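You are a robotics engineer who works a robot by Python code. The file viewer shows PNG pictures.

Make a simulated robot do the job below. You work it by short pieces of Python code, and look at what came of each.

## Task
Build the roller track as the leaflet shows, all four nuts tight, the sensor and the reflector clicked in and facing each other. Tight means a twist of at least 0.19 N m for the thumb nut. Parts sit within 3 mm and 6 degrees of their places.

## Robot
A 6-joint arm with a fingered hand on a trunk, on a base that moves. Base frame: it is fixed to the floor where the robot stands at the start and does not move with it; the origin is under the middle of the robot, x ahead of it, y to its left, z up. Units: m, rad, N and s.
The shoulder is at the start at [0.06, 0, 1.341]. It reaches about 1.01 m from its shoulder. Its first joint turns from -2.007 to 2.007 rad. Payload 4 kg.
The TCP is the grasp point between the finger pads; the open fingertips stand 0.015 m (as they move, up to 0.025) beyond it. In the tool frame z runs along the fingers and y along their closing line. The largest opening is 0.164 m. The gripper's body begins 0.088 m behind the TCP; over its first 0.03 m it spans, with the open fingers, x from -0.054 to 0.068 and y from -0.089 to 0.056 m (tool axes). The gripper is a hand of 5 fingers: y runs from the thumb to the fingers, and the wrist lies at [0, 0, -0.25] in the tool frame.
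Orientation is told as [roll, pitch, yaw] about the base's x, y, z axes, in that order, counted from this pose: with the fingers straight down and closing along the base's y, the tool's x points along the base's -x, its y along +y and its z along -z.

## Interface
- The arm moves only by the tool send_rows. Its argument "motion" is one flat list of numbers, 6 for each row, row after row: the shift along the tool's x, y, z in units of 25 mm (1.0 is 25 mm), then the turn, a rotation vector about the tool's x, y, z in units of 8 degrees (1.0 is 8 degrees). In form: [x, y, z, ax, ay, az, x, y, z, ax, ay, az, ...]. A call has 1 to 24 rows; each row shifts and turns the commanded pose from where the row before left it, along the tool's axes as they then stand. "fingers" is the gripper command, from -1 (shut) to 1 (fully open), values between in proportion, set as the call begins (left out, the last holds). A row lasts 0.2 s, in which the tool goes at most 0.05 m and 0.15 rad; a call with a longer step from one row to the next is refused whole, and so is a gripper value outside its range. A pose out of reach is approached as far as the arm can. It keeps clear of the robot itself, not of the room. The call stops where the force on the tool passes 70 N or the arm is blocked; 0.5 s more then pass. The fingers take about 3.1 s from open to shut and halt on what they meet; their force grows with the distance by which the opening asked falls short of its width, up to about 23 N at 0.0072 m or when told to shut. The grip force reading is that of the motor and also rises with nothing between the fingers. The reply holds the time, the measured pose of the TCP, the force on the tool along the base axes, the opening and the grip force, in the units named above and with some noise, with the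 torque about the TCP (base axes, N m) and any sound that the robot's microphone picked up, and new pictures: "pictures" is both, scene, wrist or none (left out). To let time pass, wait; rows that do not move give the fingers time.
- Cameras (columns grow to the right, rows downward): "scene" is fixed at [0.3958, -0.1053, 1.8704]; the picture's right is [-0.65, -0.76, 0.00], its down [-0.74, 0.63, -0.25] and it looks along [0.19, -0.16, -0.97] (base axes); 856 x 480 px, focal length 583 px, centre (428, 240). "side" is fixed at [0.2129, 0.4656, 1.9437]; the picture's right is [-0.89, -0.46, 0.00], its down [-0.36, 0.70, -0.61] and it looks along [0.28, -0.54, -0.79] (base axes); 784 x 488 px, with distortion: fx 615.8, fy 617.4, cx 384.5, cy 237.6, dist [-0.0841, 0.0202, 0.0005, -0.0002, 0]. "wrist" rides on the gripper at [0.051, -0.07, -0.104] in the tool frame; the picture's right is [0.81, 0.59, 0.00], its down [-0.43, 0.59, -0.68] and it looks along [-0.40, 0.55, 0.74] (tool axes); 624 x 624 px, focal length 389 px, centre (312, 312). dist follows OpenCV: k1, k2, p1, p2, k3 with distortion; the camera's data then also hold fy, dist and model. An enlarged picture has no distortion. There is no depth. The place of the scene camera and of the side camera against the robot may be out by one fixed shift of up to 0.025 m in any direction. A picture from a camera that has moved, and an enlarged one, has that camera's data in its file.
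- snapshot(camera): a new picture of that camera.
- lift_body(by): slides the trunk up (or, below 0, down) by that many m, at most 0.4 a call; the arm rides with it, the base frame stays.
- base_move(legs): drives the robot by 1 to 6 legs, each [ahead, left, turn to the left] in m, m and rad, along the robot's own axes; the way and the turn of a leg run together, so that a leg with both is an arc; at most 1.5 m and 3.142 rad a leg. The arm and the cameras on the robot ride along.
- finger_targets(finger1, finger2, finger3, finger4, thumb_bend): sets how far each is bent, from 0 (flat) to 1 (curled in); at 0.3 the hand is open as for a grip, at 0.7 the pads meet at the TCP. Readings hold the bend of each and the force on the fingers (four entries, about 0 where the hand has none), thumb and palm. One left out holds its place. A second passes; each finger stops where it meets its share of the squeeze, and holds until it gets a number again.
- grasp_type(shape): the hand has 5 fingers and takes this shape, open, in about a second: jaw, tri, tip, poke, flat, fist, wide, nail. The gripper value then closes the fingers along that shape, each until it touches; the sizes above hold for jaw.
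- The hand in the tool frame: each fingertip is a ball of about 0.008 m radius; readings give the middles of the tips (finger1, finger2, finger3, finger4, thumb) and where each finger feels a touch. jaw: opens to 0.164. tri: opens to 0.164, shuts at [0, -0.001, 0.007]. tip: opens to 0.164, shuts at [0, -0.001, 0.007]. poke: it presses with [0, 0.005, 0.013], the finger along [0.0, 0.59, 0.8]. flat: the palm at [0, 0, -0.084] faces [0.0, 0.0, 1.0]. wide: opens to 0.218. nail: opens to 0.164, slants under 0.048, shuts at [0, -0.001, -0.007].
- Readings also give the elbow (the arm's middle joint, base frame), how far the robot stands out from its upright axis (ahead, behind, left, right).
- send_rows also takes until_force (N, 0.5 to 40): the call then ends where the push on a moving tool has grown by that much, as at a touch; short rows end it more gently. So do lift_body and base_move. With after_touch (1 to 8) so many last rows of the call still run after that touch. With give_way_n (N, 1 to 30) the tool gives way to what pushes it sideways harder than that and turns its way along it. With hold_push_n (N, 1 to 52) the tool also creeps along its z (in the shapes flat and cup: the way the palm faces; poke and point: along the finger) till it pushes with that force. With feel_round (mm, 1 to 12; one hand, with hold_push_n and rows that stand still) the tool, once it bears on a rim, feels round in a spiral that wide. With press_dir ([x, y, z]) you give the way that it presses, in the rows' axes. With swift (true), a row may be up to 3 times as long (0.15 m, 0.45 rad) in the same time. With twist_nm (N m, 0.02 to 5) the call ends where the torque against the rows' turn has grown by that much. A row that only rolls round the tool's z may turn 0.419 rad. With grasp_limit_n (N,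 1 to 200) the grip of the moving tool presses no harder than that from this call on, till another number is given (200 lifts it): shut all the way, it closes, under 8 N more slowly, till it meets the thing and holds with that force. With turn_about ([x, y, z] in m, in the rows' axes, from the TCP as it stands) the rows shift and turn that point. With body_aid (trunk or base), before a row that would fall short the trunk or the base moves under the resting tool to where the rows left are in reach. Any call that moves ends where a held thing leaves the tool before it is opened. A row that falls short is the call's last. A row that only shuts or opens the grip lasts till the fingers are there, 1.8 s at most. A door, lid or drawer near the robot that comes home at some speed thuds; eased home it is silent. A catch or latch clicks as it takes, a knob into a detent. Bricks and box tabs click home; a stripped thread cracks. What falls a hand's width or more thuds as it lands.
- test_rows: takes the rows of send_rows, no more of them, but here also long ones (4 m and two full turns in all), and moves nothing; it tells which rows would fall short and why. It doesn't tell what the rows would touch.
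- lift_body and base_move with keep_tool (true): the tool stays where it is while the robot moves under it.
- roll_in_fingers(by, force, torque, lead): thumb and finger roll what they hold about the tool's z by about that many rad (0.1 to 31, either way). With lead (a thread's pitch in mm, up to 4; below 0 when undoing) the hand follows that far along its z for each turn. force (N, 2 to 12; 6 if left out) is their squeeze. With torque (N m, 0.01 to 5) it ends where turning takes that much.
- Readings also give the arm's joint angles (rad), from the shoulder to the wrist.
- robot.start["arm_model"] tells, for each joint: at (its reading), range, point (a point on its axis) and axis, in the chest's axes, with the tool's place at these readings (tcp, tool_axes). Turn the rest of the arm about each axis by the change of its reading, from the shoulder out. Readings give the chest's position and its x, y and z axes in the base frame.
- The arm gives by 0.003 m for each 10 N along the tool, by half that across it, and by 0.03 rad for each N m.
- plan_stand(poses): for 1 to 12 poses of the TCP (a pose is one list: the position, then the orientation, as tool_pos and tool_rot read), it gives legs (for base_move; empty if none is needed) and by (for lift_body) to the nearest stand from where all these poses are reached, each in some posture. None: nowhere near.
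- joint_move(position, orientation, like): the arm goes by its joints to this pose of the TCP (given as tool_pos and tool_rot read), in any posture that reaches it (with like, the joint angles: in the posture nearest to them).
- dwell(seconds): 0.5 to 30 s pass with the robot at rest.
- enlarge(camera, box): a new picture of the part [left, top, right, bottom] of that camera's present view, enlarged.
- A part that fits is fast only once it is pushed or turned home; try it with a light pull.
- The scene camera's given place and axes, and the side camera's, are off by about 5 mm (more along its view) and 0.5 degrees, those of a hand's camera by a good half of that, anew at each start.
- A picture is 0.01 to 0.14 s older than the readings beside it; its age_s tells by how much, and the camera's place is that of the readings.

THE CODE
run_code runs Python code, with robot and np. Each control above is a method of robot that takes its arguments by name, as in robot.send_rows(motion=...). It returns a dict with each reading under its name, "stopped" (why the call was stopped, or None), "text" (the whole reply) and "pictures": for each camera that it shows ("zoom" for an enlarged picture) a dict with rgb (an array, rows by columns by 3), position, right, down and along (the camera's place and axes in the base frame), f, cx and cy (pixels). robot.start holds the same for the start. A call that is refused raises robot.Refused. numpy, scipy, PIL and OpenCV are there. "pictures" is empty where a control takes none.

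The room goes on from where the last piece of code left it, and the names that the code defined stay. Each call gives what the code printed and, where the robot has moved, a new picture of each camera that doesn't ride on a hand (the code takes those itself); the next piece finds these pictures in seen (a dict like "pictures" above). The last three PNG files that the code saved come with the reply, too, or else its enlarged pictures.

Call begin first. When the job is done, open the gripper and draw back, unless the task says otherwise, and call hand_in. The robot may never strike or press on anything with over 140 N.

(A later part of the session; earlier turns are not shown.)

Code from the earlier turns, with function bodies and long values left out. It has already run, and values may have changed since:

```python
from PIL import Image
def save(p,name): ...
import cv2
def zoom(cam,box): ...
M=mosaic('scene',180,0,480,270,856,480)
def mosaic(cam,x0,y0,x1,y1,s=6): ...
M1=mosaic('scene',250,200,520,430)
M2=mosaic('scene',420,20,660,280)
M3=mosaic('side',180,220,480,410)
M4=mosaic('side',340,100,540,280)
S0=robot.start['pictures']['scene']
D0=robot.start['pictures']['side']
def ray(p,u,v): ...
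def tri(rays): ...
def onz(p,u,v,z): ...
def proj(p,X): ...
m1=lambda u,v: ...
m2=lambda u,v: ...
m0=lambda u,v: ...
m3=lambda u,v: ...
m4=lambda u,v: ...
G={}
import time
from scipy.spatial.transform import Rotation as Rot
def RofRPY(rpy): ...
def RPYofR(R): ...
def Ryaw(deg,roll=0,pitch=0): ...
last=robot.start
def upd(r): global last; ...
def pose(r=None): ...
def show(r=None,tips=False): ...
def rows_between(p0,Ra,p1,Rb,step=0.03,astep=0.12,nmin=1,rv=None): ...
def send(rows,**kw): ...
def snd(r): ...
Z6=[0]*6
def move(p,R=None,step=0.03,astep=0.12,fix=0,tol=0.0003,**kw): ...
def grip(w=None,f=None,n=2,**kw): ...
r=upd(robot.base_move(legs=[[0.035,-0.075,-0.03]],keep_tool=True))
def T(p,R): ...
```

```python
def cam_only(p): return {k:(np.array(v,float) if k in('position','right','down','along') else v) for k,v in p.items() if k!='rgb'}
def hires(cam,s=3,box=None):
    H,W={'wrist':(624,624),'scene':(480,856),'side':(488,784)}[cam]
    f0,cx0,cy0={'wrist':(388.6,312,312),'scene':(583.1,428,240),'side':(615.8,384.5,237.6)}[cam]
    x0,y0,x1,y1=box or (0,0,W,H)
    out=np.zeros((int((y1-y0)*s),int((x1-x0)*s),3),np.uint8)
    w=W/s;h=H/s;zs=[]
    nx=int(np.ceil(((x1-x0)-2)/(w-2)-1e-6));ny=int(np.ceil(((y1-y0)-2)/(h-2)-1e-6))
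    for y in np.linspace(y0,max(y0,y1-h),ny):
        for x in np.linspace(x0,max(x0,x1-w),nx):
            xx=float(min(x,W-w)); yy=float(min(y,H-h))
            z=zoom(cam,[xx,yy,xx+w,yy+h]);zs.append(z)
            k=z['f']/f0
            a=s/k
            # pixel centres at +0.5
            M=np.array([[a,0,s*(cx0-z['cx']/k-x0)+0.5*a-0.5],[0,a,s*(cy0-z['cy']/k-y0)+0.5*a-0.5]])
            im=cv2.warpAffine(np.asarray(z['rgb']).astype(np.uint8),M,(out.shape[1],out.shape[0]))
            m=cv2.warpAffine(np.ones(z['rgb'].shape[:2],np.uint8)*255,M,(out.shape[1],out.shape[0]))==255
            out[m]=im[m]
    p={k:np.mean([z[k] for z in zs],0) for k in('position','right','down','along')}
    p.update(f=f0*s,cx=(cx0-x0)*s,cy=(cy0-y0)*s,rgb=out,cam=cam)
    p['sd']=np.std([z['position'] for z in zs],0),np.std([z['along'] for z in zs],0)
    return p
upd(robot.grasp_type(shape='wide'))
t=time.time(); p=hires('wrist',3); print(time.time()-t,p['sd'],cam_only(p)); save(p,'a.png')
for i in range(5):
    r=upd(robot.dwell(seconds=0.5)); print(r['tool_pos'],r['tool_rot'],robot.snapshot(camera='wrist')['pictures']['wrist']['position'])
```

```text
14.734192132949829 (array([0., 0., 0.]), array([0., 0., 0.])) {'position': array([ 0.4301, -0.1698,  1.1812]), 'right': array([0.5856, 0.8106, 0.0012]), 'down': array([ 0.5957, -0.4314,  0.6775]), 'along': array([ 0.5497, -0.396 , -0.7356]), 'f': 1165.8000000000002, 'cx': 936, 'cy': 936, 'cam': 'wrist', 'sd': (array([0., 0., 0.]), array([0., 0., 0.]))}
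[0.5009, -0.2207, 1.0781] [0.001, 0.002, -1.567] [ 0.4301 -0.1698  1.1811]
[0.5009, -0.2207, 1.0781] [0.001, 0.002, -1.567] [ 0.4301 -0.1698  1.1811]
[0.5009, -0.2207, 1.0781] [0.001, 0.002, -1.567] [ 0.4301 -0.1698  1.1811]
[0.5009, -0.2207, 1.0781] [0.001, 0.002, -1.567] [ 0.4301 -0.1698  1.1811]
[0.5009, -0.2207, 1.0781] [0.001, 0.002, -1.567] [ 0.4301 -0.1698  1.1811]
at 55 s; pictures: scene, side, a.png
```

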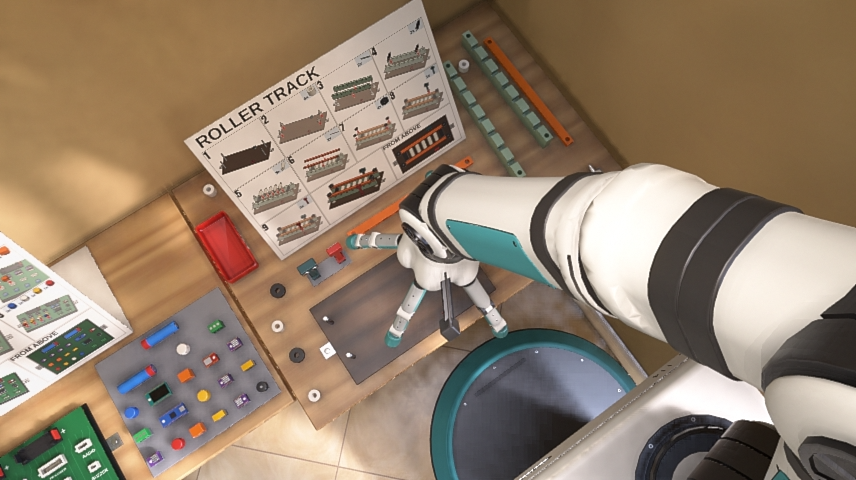

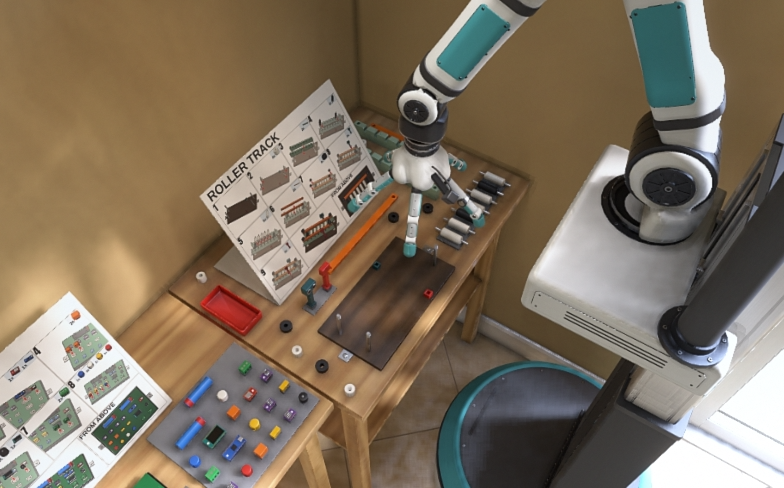

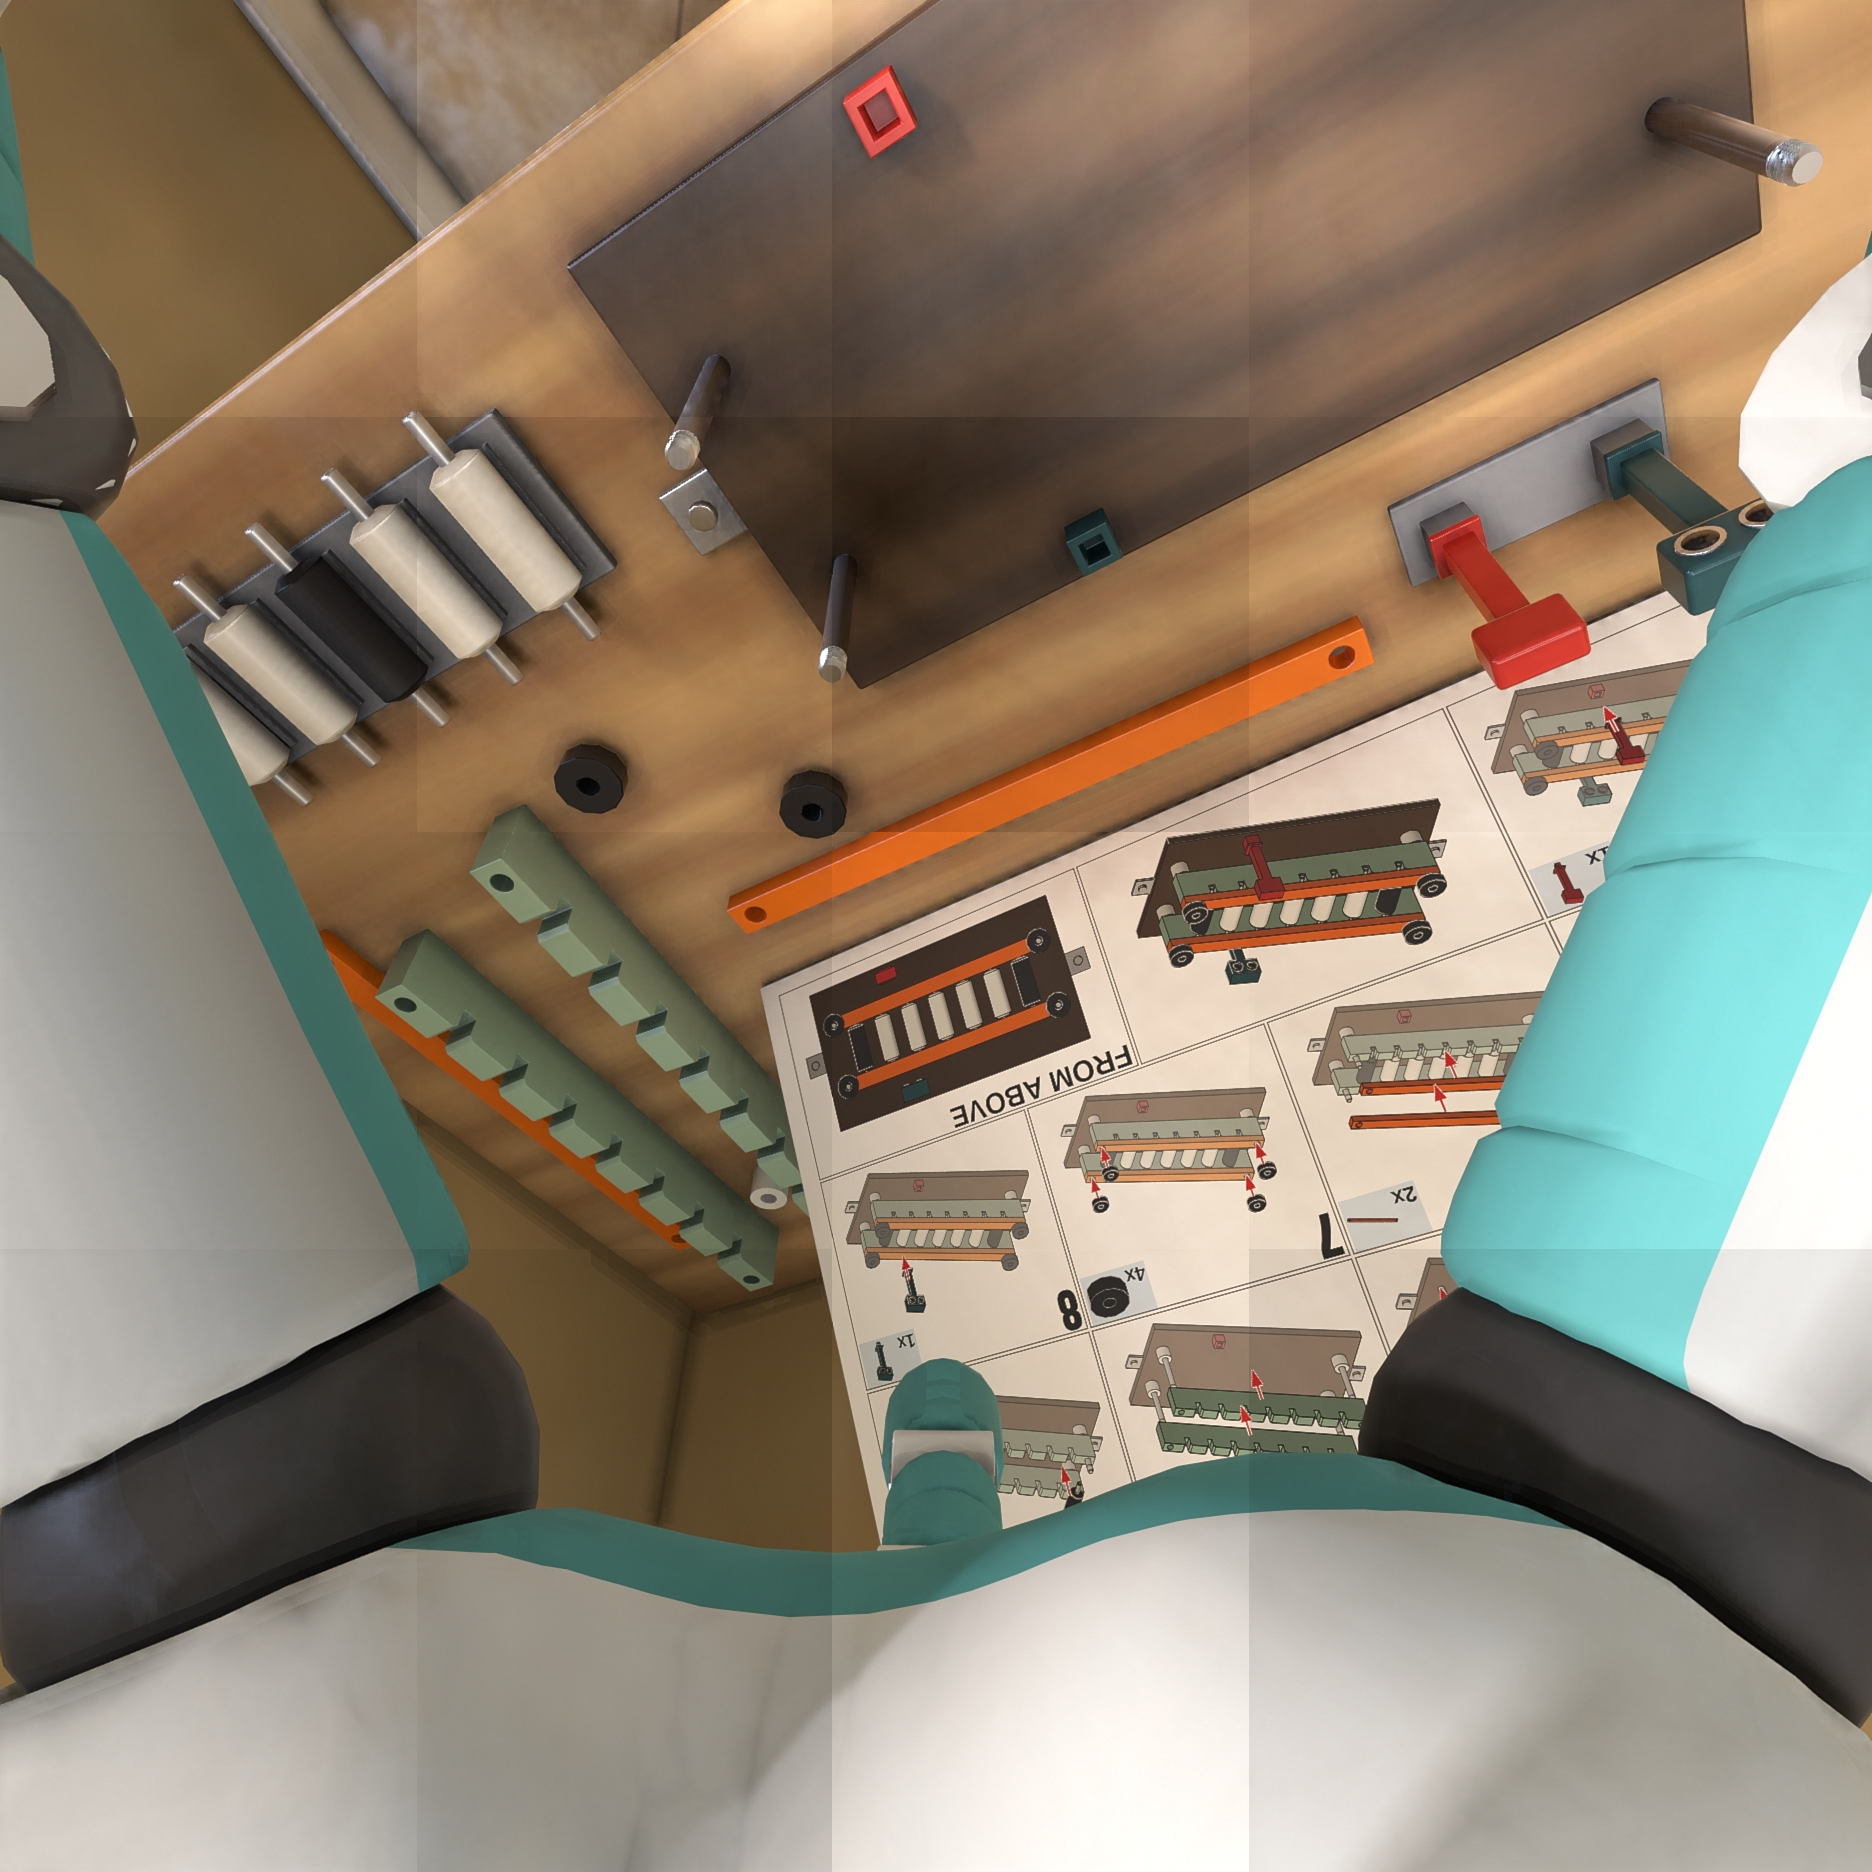

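```python
import os,pickle
def hires(cam,s=2,box=None):
    H,W={'wrist':(624,624),'scene':(480,856),'side':(488,784)}[cam]
    f0,cx0,cy0={'wrist':(388.6,312,312),'scene':(583.1,428,240),'side':(615.8,384.5,237.6)}[cam]
    x0,y0,x1,y1=box or (0,0,W,H)
    out=np.zeros((int((y1-y0)*s),int((x1-x0)*s),3),np.uint8)
    w=W/s;h=H/s;zs=[]
    nx=int(np.ceil((x1-x0)/w-1e-6));ny=int(np.ceil((y1-y0)/h-1e-6))
    for y in np.linspace(y0,max(y0,y1-h),ny):
        for x in np.linspace(x0,max(x0,x1-w),nx):
            xx=float(min(x,W-w)); yy=float(min(y,H-h))
            z=zoom(cam,[xx,yy,xx+w,yy+h]);zs.append(z)
            k=z['f']/f0
            a=s/k
            M=np.array([[a,0,s*(cx0-z['cx']/k-x0)+0.5*a-0.5],[0,a,s*(cy0-z['cy']/k-y0)+0.5*a-0.5]])
            im=cv2.warpAffine(np.asarray(z['rgb']).astype(np.uint8),M,(out.shape[1],out.shape[0]),borderMode=cv2.BORDER_REPLICATE)
            m=cv2.warpAffine(np.ones(z['rgb'].shape[:2],np.uint8)*255,M,(out.shape[1],out.shape[0]))>60
            out[m]=im[m]
    p={k:np.mean([z[k] for z in zs],0) for k in('position','right','down','along')}
    p.update(f=f0*s,cx=(cx0-x0)*s,cy=(cy0-y0)*s,rgb=out,cam=cam)
    return p
p['cam']='wrist'
views=[p]; vposes=[pose()]
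for pos,R in [([0.55,-0.25,1.0],Ryaw(-60)),([0.56,-0.40,1.04],Ryaw(-5)),([0.58,-0.05,1.04],Ryaw(-135))]:
    move(pos,R); upd(robot.dwell(seconds=0.5)); show(); print(last['joint angles'],last['chest position'])
    views.append(hires('wrist',3)); vposes.append(pose())
Image.fromarray(np.hstack([cv2.resize(v['rgb'],(500,500),interpolation=cv2.INTER_AREA) for v in views[1:]])).save('a.png')
```

```text
t 57.5 pos [ 0.5505 -0.2496  1.0001] rot [  0.2   0.  -60. ] F [-0.6, -0.6, 0.3] T [0.03, 0.01, -0.01] w 0.2179 g 0.0 stop None
[-0.101, 0.59, 0.0, 2.171, 0.0, 0.377, -0.522] [0.0745, -0.2438, 1.3415]
t 60.8 pos [ 0.558  -0.4001  1.0401] rot [-0.3  0.2 -5.1] F [0.8, -0.2, -0.9] T [0.0, -0.03, 0.03] w 0.2179 g 0.1 stop None
[0.234, 0.546, 0.0, 2.075, -0.012, 0.522, -1.81] [0.0735, -0.2447, 1.3395]
t 65.7 pos [ 0.5801 -0.05    1.0399] rot [   0.2    0.2 -134.8] F [-0.7, -0.8, 1.4] T [0.02, 0.04, -0.02] w 0.2179 g 0.0 stop None
[-0.518, 0.609, 0.0, 1.953, -0.002, 0.571, 1.201] [0.075, -0.2419, 1.3416]
at 66 s; pictures: scene, side, a.png
```

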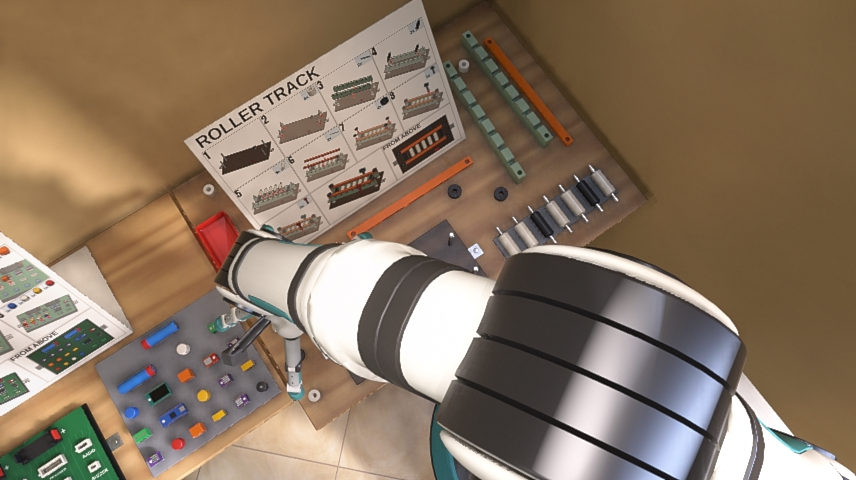

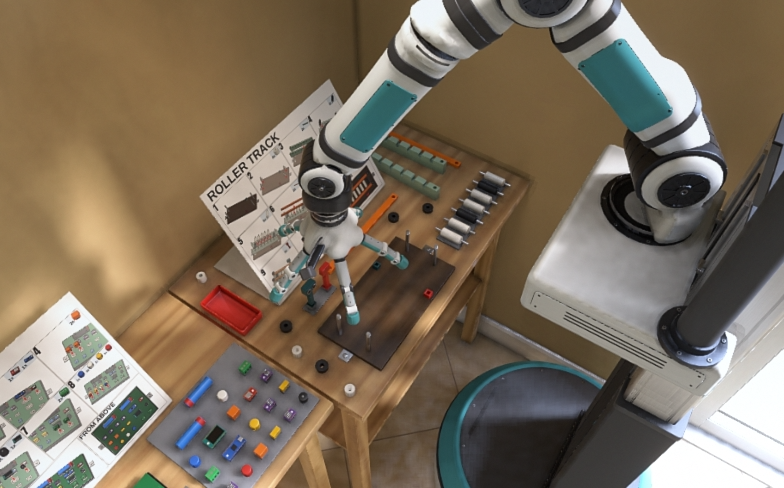

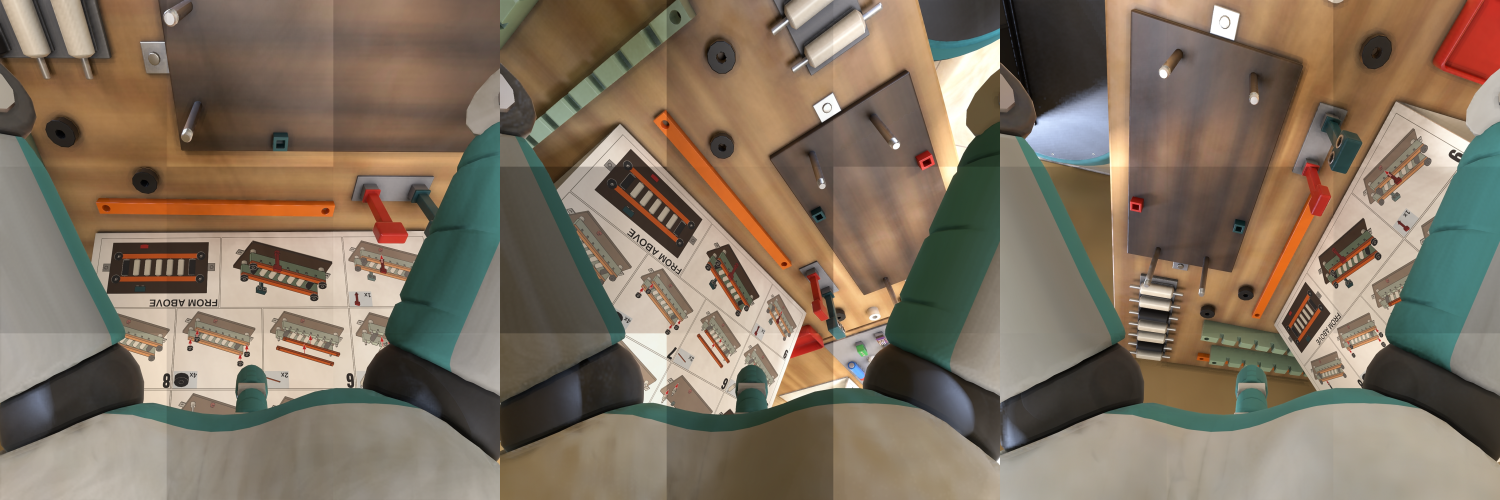

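```python
def jmove(p,R,**kw):
    r=upd(robot.joint_move(position=[float(x) for x in p],orientation=[float(x) for x in RPYofR(R)],**kw))
    if r['stopped']: print('STOP',r['stopped'])
    return r
move([0.58,-0.22,1.04],Ryaw(-90))
r=upd(robot.lift_body(by=-0.12,keep_tool=True)); show(); print(r['joint angles'],r['chest position'],r['elbow'])
vcmd=[None]*4
for pos,R in [([0.60,-0.25,1.03],Ryaw(-60)),([0.60,-0.25,1.03],Ryaw(0,pitch=0)@np.eye(3)),([0.60,-0.25,1.03],Ryaw(-60)),([0.62,-0.25,1.05],Rot.from_euler('y',25,degrees=True).as_matrix()@Ryaw(-60)),([0.60,-0.25,1.03],Ryaw(-60)),([0.60,-0.25,1.0],Rot.from_euler('y',-20,degrees=True).as_matrix()@Ryaw(-60)),([0.60,-0.25,1.03],Ryaw(-60))]:
    jmove(pos,R); upd(robot.dwell(seconds=0.5)); show(); print(last['joint angles'],last['chest position'])
    views.append(hires('wrist',2)); vposes.append(pose()); vcmd.append((np.array(pos),R))
```

```text
t 70.0 pos [ 0.5798 -0.2186  1.0404] rot [ -0.3   0.  -90.2] F [0.5, 0.1, -0.6] T [0.03, 0.02, 0.01] w 0.2179 g 0.1 stop None
[-0.171, 0.279, 0.0, 2.077, 0.0, 0.789, 0.072] [0.074, -0.2425, 1.2198] [0.2662, -0.2421, 1.5495]
t 71.9 pos [ 0.601  -0.2486  1.0308] rot [ -0.1   0.  -60.2] F [0.2, -0.3, -0.4] T [-0.02, -0.02, 0.06] w 0.2179 g 0.0 stop None
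[-0.101, 0.34, 0.0, 2.021, 0.0, 0.782, -0.518] [0.0741, -0.2427, 1.2198]
t 74.5 pos [ 0.6008 -0.2505  1.0308] rot [ 0.2  0.2 -0.1] F [0.5, -0.2, -0.6] T [-0.02, 0.0, 0.02] w 0.2179 g 0.0 stop None
[-0.099, 0.344, 0.0, 2.019, 0.005, 0.782, -1.574] [0.0741, -0.2427, 1.2198]
t 77.1 pos [ 0.6002 -0.2488  1.0288] rot [ -0.2  -0.2 -60.2] F [0.4, -0.3, -0.5] T [0.03, 0.02, 0.01] w 0.2179 g 0.1 stop None
[-0.105, 0.342, 0.0, 2.023, -0.007, 0.778, -0.511] [0.0741, -0.2426, 1.2198]
t 79.3 pos [ 0.6206 -0.2491  1.0481] rot [-21.9  12.1 -62.6] F [-0.4, -0.4, -0.2] T [-0.03, 0.03, -0.02] w 0.2179 g 0.0 stop None
[-0.099, 0.634, 0.0, 1.562, 0.003, 1.379, -0.522] [0.0746, -0.2428, 1.222]
t 81.6 pos [ 0.6004 -0.2496  1.0309] rot [ -0.1  -0.3 -60.2] F [-0.8, -0.1, 0.2] T [-0.01, 0.02, -0.01] w 0.2179 g 0.1 stop None
[-0.105, 0.34, 0.0, 2.023, -0.005, 0.777, -0.513] [0.0727, -0.2434, 1.2207]
t 83.7 pos [ 0.6003 -0.249   0.9997] rot [ 17.6  -9.9 -61.7] F [0.0, -0.2, -0.4] T [0.01, 0.0, -0.03] w 0.2179 g 0.0 stop None
[-0.103, 0.257, 0.0, 2.307, -0.007, 0.225, -0.513] [0.0724, -0.2435, 1.2207]
t 85.7 pos [ 0.601  -0.2494  1.0291] rot [ -0.2  -0.2 -60.1] F [0.0, 0.3, -0.6] T [0.0, 0.0, 0.01] w 0.2179 g 0.1 stop None
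[-0.103, 0.342, 0.0, 2.021, -0.005, 0.778, -0.515] [0.0727, -0.2435, 1.2207]
at 86 s; pictures: scene, side, 195_zoom.png, 196_zoom.png, 197_zoom.png
```

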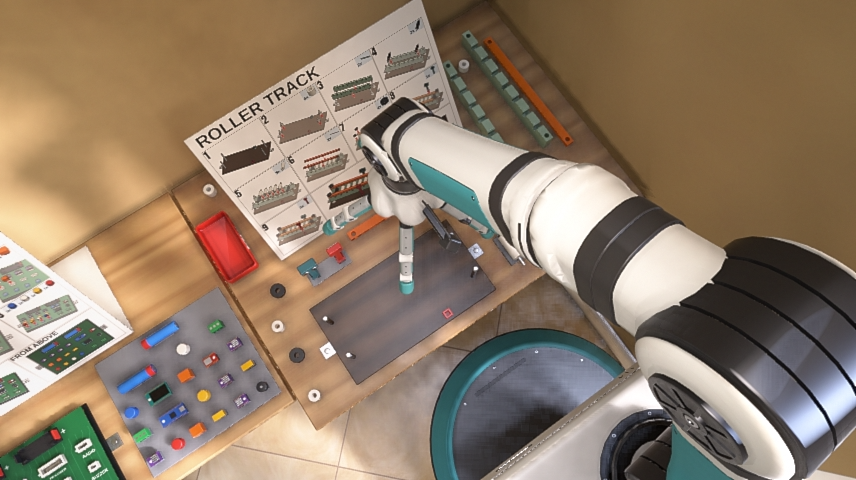

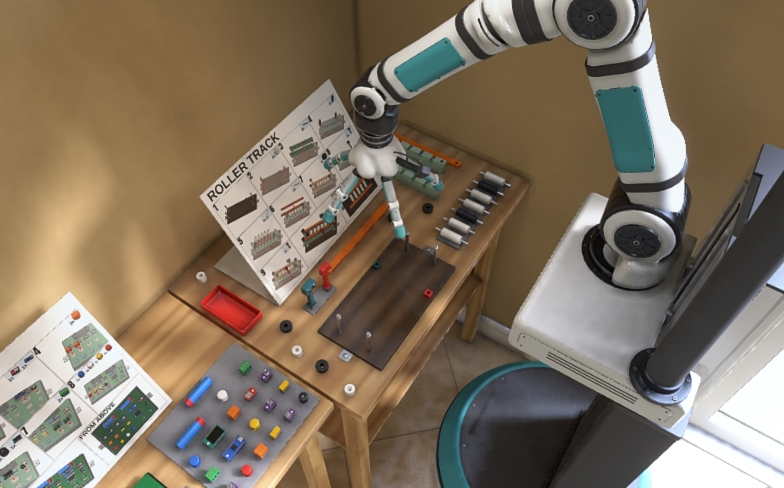

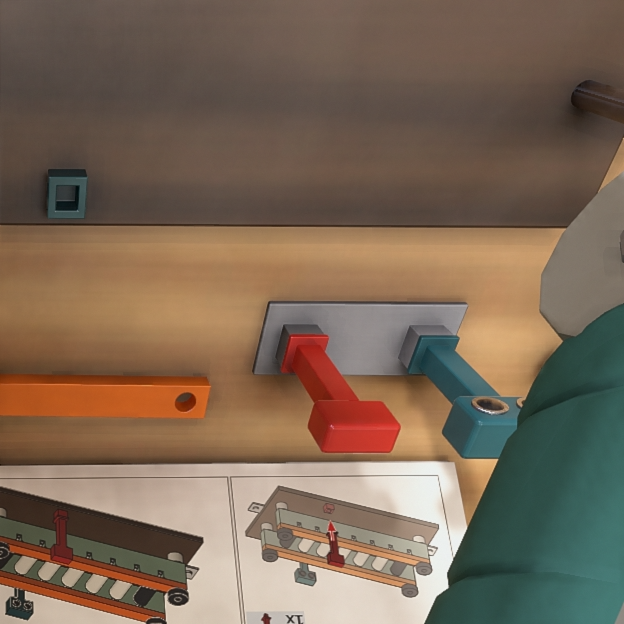

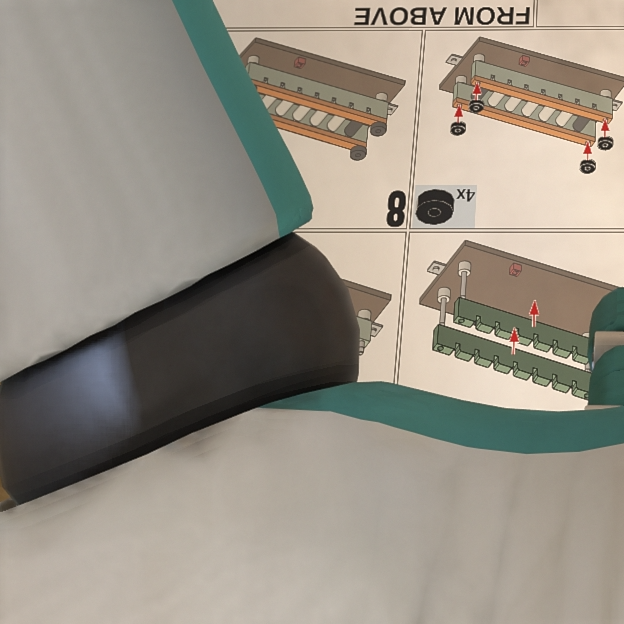

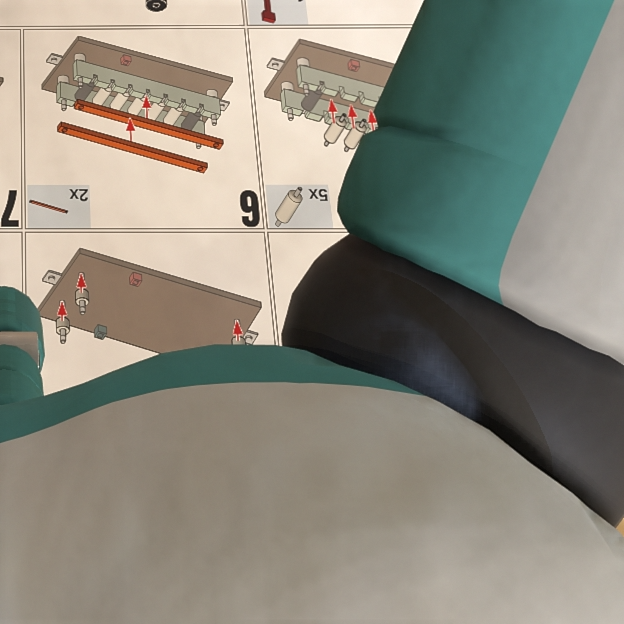

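```python
def tiny(): Image.new('RGB',(8,8)).save('t.png')
def mk(p0,img,x0,y0,s,cam):
    return dict(position=np.array(p0['position']),right=np.array(p0['right']),down=np.array(p0['down']),along=np.array(p0['along']),f=p0['f']*s,cx=(p0['cx']-x0)*s,cy=(p0['cy']-y0)*s,rgb=img,cam=cam)
VS=mk(S0,M,180,0,6,'scene'); VS1=mk(S0,M1,250,200,6,'scene'); VS2=mk(S0,M2,420,20,6,'scene')
VD3=mk(D0,M3,180,220,6,'side'); VD4=mk(D0,M4,340,100,6,'side')
VD=hires('side',4,(190,70,390,310))
def projN(p,X):
    d=np.asarray(X)-p['position'];w=d@p['along']
    return np.stack([p['cx']+p['f']*(d@p['right'])/w,p['cy']+p['f']*(d@p['down'])/w],-1)
O=np.array([0.7426,-0.0484,0.803]);ex=np.array([0.7088,-0.4794,0.803])-O;ex/=np.linalg.norm(ex)
ey=np.array([0.8886,-0.062,1.073])-O;ey-=ex*(ey@ex);ey/=np.linalg.norm(ey)
res=0.0003
gu,gv=np.meshgrid(np.arange(-0.03,0.46,res),np.arange(0.33,-0.03,-res))
GX=O+gu[...,None]*ex+gv[...,None]*ey
def rect(p):
    uv=(projN(p,GX)-0.5).astype(np.float32)
    g=cv2.cvtColor(p['rgb'],cv2.COLOR_RGB2GRAY)
    return cv2.remap(g,uv[...,0],uv[...,1],cv2.INTER_LINEAR),uv
def hp(g):
    g=np.log(g.astype(np.float32)+20);return cv2.GaussianBlur(g,(0,0),1.2)-cv2.GaussianBlur(g,(0,0),6)
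ref,refuv=rect(VS);refh=hp(ref)
mask=((gu>0.02)&(gu<0.41)&(gv>0.015)&(gv<0.295)).astype(np.uint8)
pts=cv2.goodFeaturesToTrack(refh,350,0.03,28,mask=mask,blockSize=15)[:,0].round().astype(int)
sift=cv2.SIFT_create();kr,dr=sift.detectAndCompute(ref,mask)
def match(p):
    g,uv=rect(p)
    k,d=sift.detectAndCompute(g,None)
    ms=[a for a,b in cv2.BFMatcher().knnMatch(dr,d,k=2) if a.distance<0.75*b.distance]
    A=np.float32([kr[m.queryIdx].pt for m in ms]);B=np.float32([k[m.trainIdx].pt for m in ms])
    ok=np.linalg.norm(A-B,axis=1)<120
    Hm,inl=cv2.findHomography(A[ok],B[ok],cv2.RANSAC,2.5)
    gw=hp(cv2.warpPerspective(g,Hm,g.shape[::-1],flags=cv2.INTER_LINEAR|cv2.WARP_INVERSE_MAP))
    out={}
    for i,(x,y) in enumerate(pts):
        T_=refh[y-20:y+21,x-20:x+21];Sx=gw[y-26:y+27,x-26:x+27]
        c=cv2.matchTemplate(Sx,T_,cv2.TM_CCOEFF_NORMED);j,ii=np.unravel_index(c.argmax(),c.shape)
        if c.max()<0.88 or not(0<j<12 and 0<ii<12): continue
        dx=(c[j,ii-1]-c[j,ii+1])/(2*(c[j,ii-1]-2*c[j,ii]+c[j,ii+1]));dy=(c[j-1,ii]-c[j+1,ii])/(2*(c[j-1,ii]-2*c[j,ii]+c[j+1,ii]))
        q=Hm@np.array([x+ii-6+dx,y+j-6+dy,1]);q=q[:2]/q[2]
        X=O+(-0.03+q[0]*res)*ex+(0.33-q[1]*res)*ey
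        out[i]=projN(p,X)
    return out
obs=[match(v) for v in views]; obsD=match(VD)
obsS={i:projN(VS,GX[y,x]) for i,(x,y) in enumerate(pts)}
print([len(o) for o in obs],len(obsD))
tiny()
```

```text
[174, 159, 165, 141, 196, 130, 196, 136, 197, 246, 196] 252
at 86 s; pictures: t.png
```

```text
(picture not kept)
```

```python
from scipy.optimize import least_squares
from scipy.sparse import lil_matrix
def camR(p):
    A=np.stack([p['right'],p['down'],p['along']],1);u,s,vt=np.linalg.svd(A);return u@vt
def setcam(p,pos,Rm):
    q=dict(p);q['position']=pos;q['right'],q['down'],q['along']=Rm.T;return q
rv=lambda v:Rot.from_rotvec(v).as_matrix()
# nominal mount from pictures
mp=[];mr=[]
for v,(tp,tR) in zip(views,vposes):
    mp.append(tR.T@(v['position']-tp));mr.append(tR.T@camR(v))
print(np.array(mp)*1000)
MP=np.mean(mp,0);MR=Rot.from_matrix(mr).mean().as_matrix();print(MP,MR)
print(np.array([Rot.from_matrix(MR.T@m).as_rotvec() for m in mr])*1000)
def tool_of(v):
    Rt=camR(v)@MR.T;return v['position']-Rt@MP,Rt
ids=[i for i in range(len(pts)) if sum(i in o for o in obs)>=3][::2]
uv0=np.array([[gu[pts[i][1],pts[i][0]],gv[pts[i][1],pts[i][0]]] for i in ids])
man={ # name: list of (viewkey,(u,v))
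'studFL':[(0,(1805,167)),('S1',(451,711)),('D3',(948,573))],
'studFR':[(0,(832,669)),('S1',(1209,208)),('D3',(1365,67))],
'studNR':[(0,(680,455)),('S1',(1354,411)),('D3',(1535,154))],
'studNL':[('S1',(590,929)),('D3',(1128,680))],
'plFR':[(0,(862,688)),('S1',(1176,117)),('D3',(1296,97))],
'plNR':[(0,(569,267)),('S1',(1476,535)),('D3',(1652,281))],
'plFL':[(0,(1761,232)),('S1',(357,658)),('D3',(825,663))],
'railA_n':[(0,(502,882)),('S2',(598,914)),('D4',(569,525))],
'railB_n':[(0,(405,1004)),('S2',(760,692)),('D4',(612,367))],
'railB_f':[(0,(751,1279)),('S2',(290,95)),('D4',(110,138))],
'stripA_r':[(0,(755,914)),('S2',(282,848)),('D4',(319,580))],
'stripA_l':[(0,(1341,657)),('S1',(620,202))],
'nut3':[(0,(812,811)),('S2',(208,1024)),('D4',(321,696))],
'nut4':[(0,(588,786)),('S2',(486,1040)),('D4',(527,642))],
'sp4':[(0,(768,1198)),('S2',(263,265)),('D4',(136,250))],
'sp2':[('S1',(385,1173)),('D3',(1017,1011))],
'sp3':[('S',(171,1136)),('D3',(116,333))],
}
FV={'S':VS,'S1':VS1,'S2':VS2,'D':VD,'D3':VD3,'D4':VD4}
def BA(sp=0.0007,sr=0.002,verbose=True):
    nv=len(views);names=list(man)
    def unpack(x):
        return x[:6],x[6:12],x[12:18],x[18:21],x[21:21+6*nv].reshape(nv,6),x[21+6*nv:21+6*nv+2*len(ids)].reshape(-1,2),x[21+6*nv+2*len(ids):].reshape(-1,3)
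    tls=[tool_of(v) for v in views]
    oi=[np.array([j for j,i in enumerate(ids) if i in o],int) for o in obs+[obsS,obsD]]
    ou=[np.array([o[ids[j]] for j in jj]).reshape(-1,2) for o,jj in zip(obs+[obsS,obsD],oi)]
    def cams(x):
        he,cs,cd,pl,dv,uv,mx=unpack(x);C={}
        for k,v in enumerate(views):
            tp,tR=tls[k];tR=rv(dv[k,3:])@tR;tp=tp+dv[k,:3]
            C[k]=setcam(v,tp+tR@(MP+he[:3]),tR@MR@rv(he[3:]))
        for k,v in FV.items():
            c=cs if k[0]=='S' else cd
            C[k]=setcam(v,v['position']+c[:3],rv(c[3:])@camR(v))
        return C
    ez=np.cross(ex,ey)
    def f(x):
        he,cs,cd,pl,dv,uv,mx=unpack(x);C=cams(x)
        X=O+uv[:,:1]*ex+uv[:,1:]*ey+(pl[0]+pl[1]*uv[:,:1]+pl[2]*uv[:,1:])*ez
        out=[]
        for k,jj,u in zip(list(range(nv))+['S','D'],oi,ou): out.append(((projN(C[k],X[jj])-u)/0.4).ravel())
        for n,X_ in zip(names,mx):
            for k,u in man[n]: out.append((projN(C[k],X_)-np.array(u)-0.5)/1.2)
        out+=[dv[:,:3].ravel()/sp,dv[:,3:].ravel()/sr,he[:3]/0.004,he[3:]/0.006,cs[:3]/0.03,cs[3:]/0.02,cd[:3]/0.03,cd[3:]/0.02]
        return np.concatenate(out)
    x0=np.concatenate([np.zeros(21+6*nv),uv0.ravel(),np.array([G.get(n,[0.69,-0.18,0.8]) for n in names]).ravel()])
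    s=least_squares(f,x0,x_scale=1e-3,max_nfev=15)
    s=least_squares(f,s.x,x_scale=1e-3,loss='soft_l1',max_nfev=25)
    he,cs,cd,pl,dv,uv,mx=unpack(s.x)
    cov=np.linalg.inv(s.jac.T@s.jac)
    if verbose:
        print('rms',np.sqrt(np.mean(s.fun**2)));print('he',he*1000,'+-',np.sqrt(np.diag(cov))[:6]*1000);print('scene',cs*1000,'side',cd*1000);print(np.round(dv*1000,2))
        C=cams(s.x)
        for n,X_ in zip(names,mx): print(n,X_,[np.round(projN(C[k],X_)-u-0.5,1).tolist() for k,u in man[n]])
    return dict(he=he,cs=cs,cd=cd,pl=pl,dv=dv,X=dict(zip(names,mx)),C=cams(s.x),uv=uv,tls=tls)
t=time.time();B=BA();print(time.time()-t)
for k in range(4,len(views)):
    tp,tR=B['tls'][k];d=B['dv'][k]
    print(k,'true-cmd',(tp+d[:3]-vcmd[k][0])*1000,Rot.from_matrix(rv(d[3:])@tR@vcmd[k][1].T).as_rotvec()*1000)
tiny()
```

```text
[[  51.3745  -70.5032 -103.068 ]
 [  52.9864  -70.6006 -105.3123]
 [  50.0747  -69.6091 -104.2538]
 [  52.1167  -69.8674 -103.8727]
 [  52.0651  -72.4843 -104.0552]
 [  51.3694  -68.8915 -102.8227]
 [  51.158   -70.4389 -104.7246]
 [  51.329   -71.9966 -105.9208]
 [  51.0893  -70.3482 -103.5864]
 [  51.937   -70.7009 -105.416 ]
 [  51.1732  -72.39   -104.3888]]
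[ 0.0515 -0.0707 -0.1043] [[ 0.8092 -0.4324 -0.3978]
 [ 0.5875  0.5955  0.5479]
 [-0.     -0.677   0.7359]]
[[-0.9556 -1.7153  0.3896]
 [-1.3416 -2.1844 -1.0355]
 [-0.3622  0.743  -2.4902]
 [-1.1878 -0.2069  0.9174]
 [ 0.6753 -0.9211  2.6001]
 [ 1.3316 -0.278  -1.4105]
 [ 0.1459  0.0243  1.6131]
 [ 0.9161  2.6909 -0.886 ]
 [ 1.5069  1.1362 -1.9717]
 [-0.271  -0.8094 -0.1777]
 [-0.4575  1.5208  2.4514]]
rms 0.16243833785058748
he [-0.484   0.9806 -2.2193 -1.9059 -4.1959 -1.0957] +- [0.6685 0.7957 1.4271 1.2612 1.9326 2.0189]
scene [ -3.0601   0.0327 -19.7472   4.247    5.5458  -7.3434] side [  0.6507  -0.4838 -14.5646  -1.4494  -4.5272  -0.7888]
[[ 0.08  0.22  0.91 -0.27 -0.82  0.68]
 [ 0.09 -0.71 -0.27  0.   -0.22  0.63]
 [ 0.12 -0.17  0.02  0.37  0.21 -0.33]
 [-0.24 -0.26  0.08  1.59 -0.06  0.46]
 [ 0.44 -0.2  -0.46 -1.24  0.34  0.89]
 [-0.   -0.09  0.51  0.91 -0.34 -1.42]
 [-0.92 -0.02  0.18 -0.81  0.13 -0.08]
 [ 0.16  0.33 -0.41  0.65 -0.41 -1.71]
 [-0.67  0.75 -0.13  0.71 -0.2  -0.84]
 [ 0.25 -0.47 -0.36 -0.19 -0.05  0.47]
 [ 0.24  1.05  0.22 -1.88  1.16  0.08]]
studFL [ 0.5836 -0.0451  0.8805] [[-0.0, -0.3], [0.0, -0.3], [-0.2, -0.2]]
studFR [ 0.5552 -0.2988  0.8789] [[-0.5, 0.7], [-0.3, 0.2], [0.0, 0.6]]
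studNR [ 0.4839 -0.2908  0.8791] [[-0.1, 0.3], [-0.1, 0.1], [0.1, 0.2]]
studNL [ 0.5123 -0.0371  0.8805] [[0.1, 0.1], [-0.1, -0.0]]
plFR [ 0.5952 -0.3239  0.8099] [[-1.3, -0.4], [-0.4, 0.2], [-0.7, -0.4]]
plNR [ 0.4387 -0.3064  0.8102] [[-0.9, -0.2], [-1.4, -0.7], [0.3, 0.3]]
plFL [ 0.6281 -0.0291  0.8106] [[-0.5, -1.4], [-1.0, -0.3], [-0.1, -0.9]]
railA_n [ 0.5698 -0.4814  0.8352] [[0.0, -0.1], [-0.1, -0.0], [0.1, -0.1]]
railB_n [ 0.5907 -0.5698  0.8356] [[-0.3, 0.2], [0.1, 0.0], [-0.5, 0.3]]
railB_f [ 0.8437 -0.5979  0.8362] [[-0.3, 0.3], [-0.0, -0.1], [-0.1, 0.4]]
stripA_r [ 0.6559 -0.4301  0.8094] [[0.1, -0.1], [0.1, -0.0], [0.0, -0.1]]
stripA_l [ 0.6861 -0.1767  0.81  ] [[0.1, -0.1], [0.1, -0.1]]
nut3 [ 0.6261 -0.3725  0.8135] [[0.2, 0.3], [0.4, 0.1], [-0.2, 0.2]]
nut4 [ 0.5655 -0.4345  0.8143] [[0.4, -0.1], [0.4, 0.1], [-0.2, -0.2]]
sp4 [ 0.8108 -0.5589  0.8164] [[-0.2, 0.3], [0.6, 0.3], [-1.4, 0.1]]
sp2 [0.505  0.0546 0.8176] [[-0.3, -0.2], [0.3, 0.1]]
sp3 [ 0.9266 -0.025   0.8168] [[0.4, 0.3], [-0.6, -0.3]]
6.183521747589111
4 true-cmd [-0.4548  0.6892  0.0311] [-1.0931  2.6269 -4.4519]
5 true-cmd [ 0.899   1.096  -0.2889] [ 3.158   2.4978 -2.5675]
6 true-cmd [-0.3233  1.0266 -0.6164] [-5.1501  1.6243 -4.0624]
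7 true-cmd [ 0.4288  0.8006 -0.4697] [ 2.1472 -2.1031 -3.7484]
8 true-cmd [ 0.1137  1.1111 -0.0857] [-4.4577 -0.2671 -2.4324]
9 true-cmd [-0.0144  0.7905  0.3327] [-0.9815 -2.2198 -3.189 ]
10 true-cmd [ 0.0234  0.7368 -0.5567] [-4.1311  1.0107 -2.4974]
at 86 s; pictures: t.png
```

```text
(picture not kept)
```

```python
def corr(p,cam=None):
    cam=cam or p['cam']
    if cam=='wrist':
        tp,tR=tool_of(p);q=setcam(p,tp+tR@(MP+B['he'][:3]),tR@MR@rv(B['he'][3:]));q['tp']=tp;q['tR']=tR
    else:
        c=B['cs'] if cam=='scene' else B['cd'];q=setcam(p,np.array(p['position'])+c[:3],rv(c[3:])@camR(p))
    q['cam']=cam;q['raw']=p
    return q
CAM={'wrist':(624,624,388.6,312,312),'scene':(856,480,583.1,428,240),'side':(784,488,615.8,384.5,237.6)}
def snap(cam='wrist'):
    p=robot.snapshot(camera=cam)['pictures'][cam];p['cam']=cam;return corr(p)
def look(cam,X,s=6,base=None):
    W,H,f,cx,cy=CAM[cam]
    if base is None: base=snap('wrist') if cam=='wrist' else corr(S0 if cam=='scene' else D0,cam)
    u,v=projN(base,X);w=W/s;h=H/s
    x=float(np.clip(u-w/2,0,W-w));y=float(np.clip(v-h/2,0,H-h))
    z=zoom(cam,[x,y,x+w,y+h]);z['cam']=cam
    return corr(z)
def onplane(p,uv,z):
    uv=np.asarray(uv,float)
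    d=p['along']+p['right']*((uv[...,0:1]-p['cx'])/p['f'])+p['down']*((uv[...,1:2]-p['cy'])/p['f'])
    return p['position']+d*((z-p['position'][2])/d[...,2:3])
def sample(p,X):
    uv=(projN(p,X)-0.5).astype(np.float32)
    return cv2.remap(np.asarray(p['rgb']).astype(np.uint8),uv[...,0],uv[...,1],cv2.INTER_CUBIC)
def ortho(p,X,half=0.010,n=300,circ=(),txt='',gain=True):
    # up=+x, left=+y
    a=(np.arange(n)+0.5-n/2)*2*half/n
    dy,dx=np.meshgrid(-a,-a)
    im=sample(p,np.array(X)+np.stack([dx,dy,0*dx],-1)).copy()
    if gain: im=np.clip(im*(235/max(60,np.percentile(im,99.5))),0,255).astype(np.uint8)
    k=n/2/half
    for c in circ:
        cc,r=(c if isinstance(c,tuple) else (X,c))
        for t in np.linspace(0,2*np.pi,24,endpoint=False):
            cv2.circle(im,(int(n/2-(cc[1]-X[1]+r*np.sin(t))*k),int(n/2-(cc[0]-X[0]+r*np.cos(t))*k)),1,(255,0,255),-1)
    cv2.drawMarker(im,(n//2,n//2),(0,255,0),cv2.MARKER_CROSS,12,1)
    cv2.putText(im,txt,(3,14),0,0.45,(255,255,0),1)
    return im
def fitcirc(p,X,r,win=0.0012,fixr=False,it=3,ang=None):
    c=np.array(X,float)
    th=np.linspace(0,2*np.pi,90,endpoint=False) if ang is None else ang
    U=np.stack([np.cos(th),np.sin(th),0*th],-1)
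    for k in range(it):
        w=win if k==0 else min(win,0.0006)
        s=np.arange(-w,w,0.00003)
        im=sample(p,c+U[:,None]*(r+s)[None,:,None]).astype(np.float32)
        im=cv2.GaussianBlur(im,(0,0),sigmaX=2.5,sigmaY=0.5)
        g=np.linalg.norm(np.gradient(im,axis=1),axis=2)
        j=g[:,2:-2].argmax(1)+2;st=g[np.arange(len(th)),j]
        P=(c+U*(r+s[j])[:,None])[:,:2]
        best=None;rng=np.random.default_rng(0)
        for _ in range(300):
            a=P[rng.choice(len(P),3,replace=False)]
            try: q=np.linalg.solve(np.c_[2*a,np.ones(3)],(a**2).sum(1))
            except: continue
            cc=q[:2];rr=np.sqrt(q[2]+cc@cc)
            if abs(rr-r)>(0.00025 if fixr else w): continue
            inl=abs(np.linalg.norm(P-cc,axis=1)-rr)<0.00012
            sc=np.minimum(st[inl],np.median(st)).sum()
            if best is None or sc>best[0]: best=(sc,inl,cc,rr)
        if best is None: return c,r,0
        inl=best[1]
        o=least_squares(lambda q:(np.linalg.norm(P[inl]-q[:2],axis=1)-(r if fixr else q[2]))*1e3,np.r_[best[2],best[3]],x_scale=1e-3).x
        c=np.array([o[0],o[1],c[2]]); r=r if fixr else o[2]
    return c,r,inl.mean()
def sheet(ims,name='a.png',cols=4):
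    ims=list(ims)
    while len(ims)%cols and len(ims)>cols: ims.append(np.zeros_like(ims[0]))
    Image.fromarray(np.vstack([np.hstack(ims[i:i+cols]) for i in range(0,len(ims),cols)])).save(name)
ST={k:B['X']['stud'+k] for k in['FL','NL','FR','NR']}
upd(robot.grasp_type(shape='jaw'))
sv={k:[] for k in ST};ims=[]
for side_,c in (('R',(ST['FR']+ST['NR'])/2),('L',(ST['FL']+ST['NL'])/2)):
    for yaw in (35,-145):
        R=Ryaw(yaw); 
        d=R@np.array([-0.40,0.55,0]);d/=np.linalg.norm(d)
        jmove(c+np.array([0,0,0.05])-d*0.02,R);upd(robot.dwell(seconds=0.5));show()
        b=snap()
        for k in('F'+side_,'N'+side_):
            z=look('wrist',ST[k],base=b);cc,r_,q=fitcirc(z,ST[k],0.0033,win=0.0015)
            sv[k].append((z,cc));print(k,yaw,(cc-ST[k])*1000,r_*1000,q)
            ims.append(ortho(z,ST[k],0.008,240,[(cc,r_)],k+str(yaw)))
sheet(ims)
```

```text
t 90.3 pos [ 0.5199 -0.3145  0.9293] rot [-0.1  0.2 35.1] F [0.2, -0.4, -0.2] T [0.01, 0.0, -0.01] w 0.1635 g 0.1 stop None
FR 35 [-0.466   1.2173  0.    ] 3.003105785344869 0.9222222222222223
NR 35 [-1.39    1.3129  0.    ] 3.0102904004845663 0.9666666666666667
t 95.9 pos [ 0.5197 -0.2751  0.9286] rot [  -0.1   -0.4 -144.8] F [-0.3, 0.2, 0.8] T [0.02, 0.03, -0.02] w 0.1635 g 0.0 stop None
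FR -145 [-0.7713 -1.119   0.    ] 3.5606576694595558 0.43333333333333335
NR -145 [-0.9688 -2.1603  0.    ] 3.9761778716449436 0.7222222222222222
t 100.7 pos [ 0.5473 -0.0605  0.9304] rot [ 0.1  0.  35.1] F [-0.1, -0.3, -0.3] T [-0.01, 0.03, -0.04] w 0.1635 g 0.1 stop None
FL 35 [-2.379   0.5289  0.    ] 2.9686800076344637 0.8777777777777778
NL 35 [-2.1828 -0.9425  0.    ] 3.9143387224816726 0.6777777777777778
t 106.3 pos [ 0.5482 -0.0214  0.9303] rot [  -0.2   -0.3 -145. ] F [-0.2, 0.2, 0.5] T [0.01, 0.04, -0.01] w 0.1635 g 0.0 stop None
FL -145 [-1.0646  0.0774  0.    ] 2.9558497895526794 0.8666666666666667
NL -145 [-1.2377 -0.0102  0.    ] 2.9610470462668106 0.9333333333333333
at 106 s; pictures: scene, side, a.png
```

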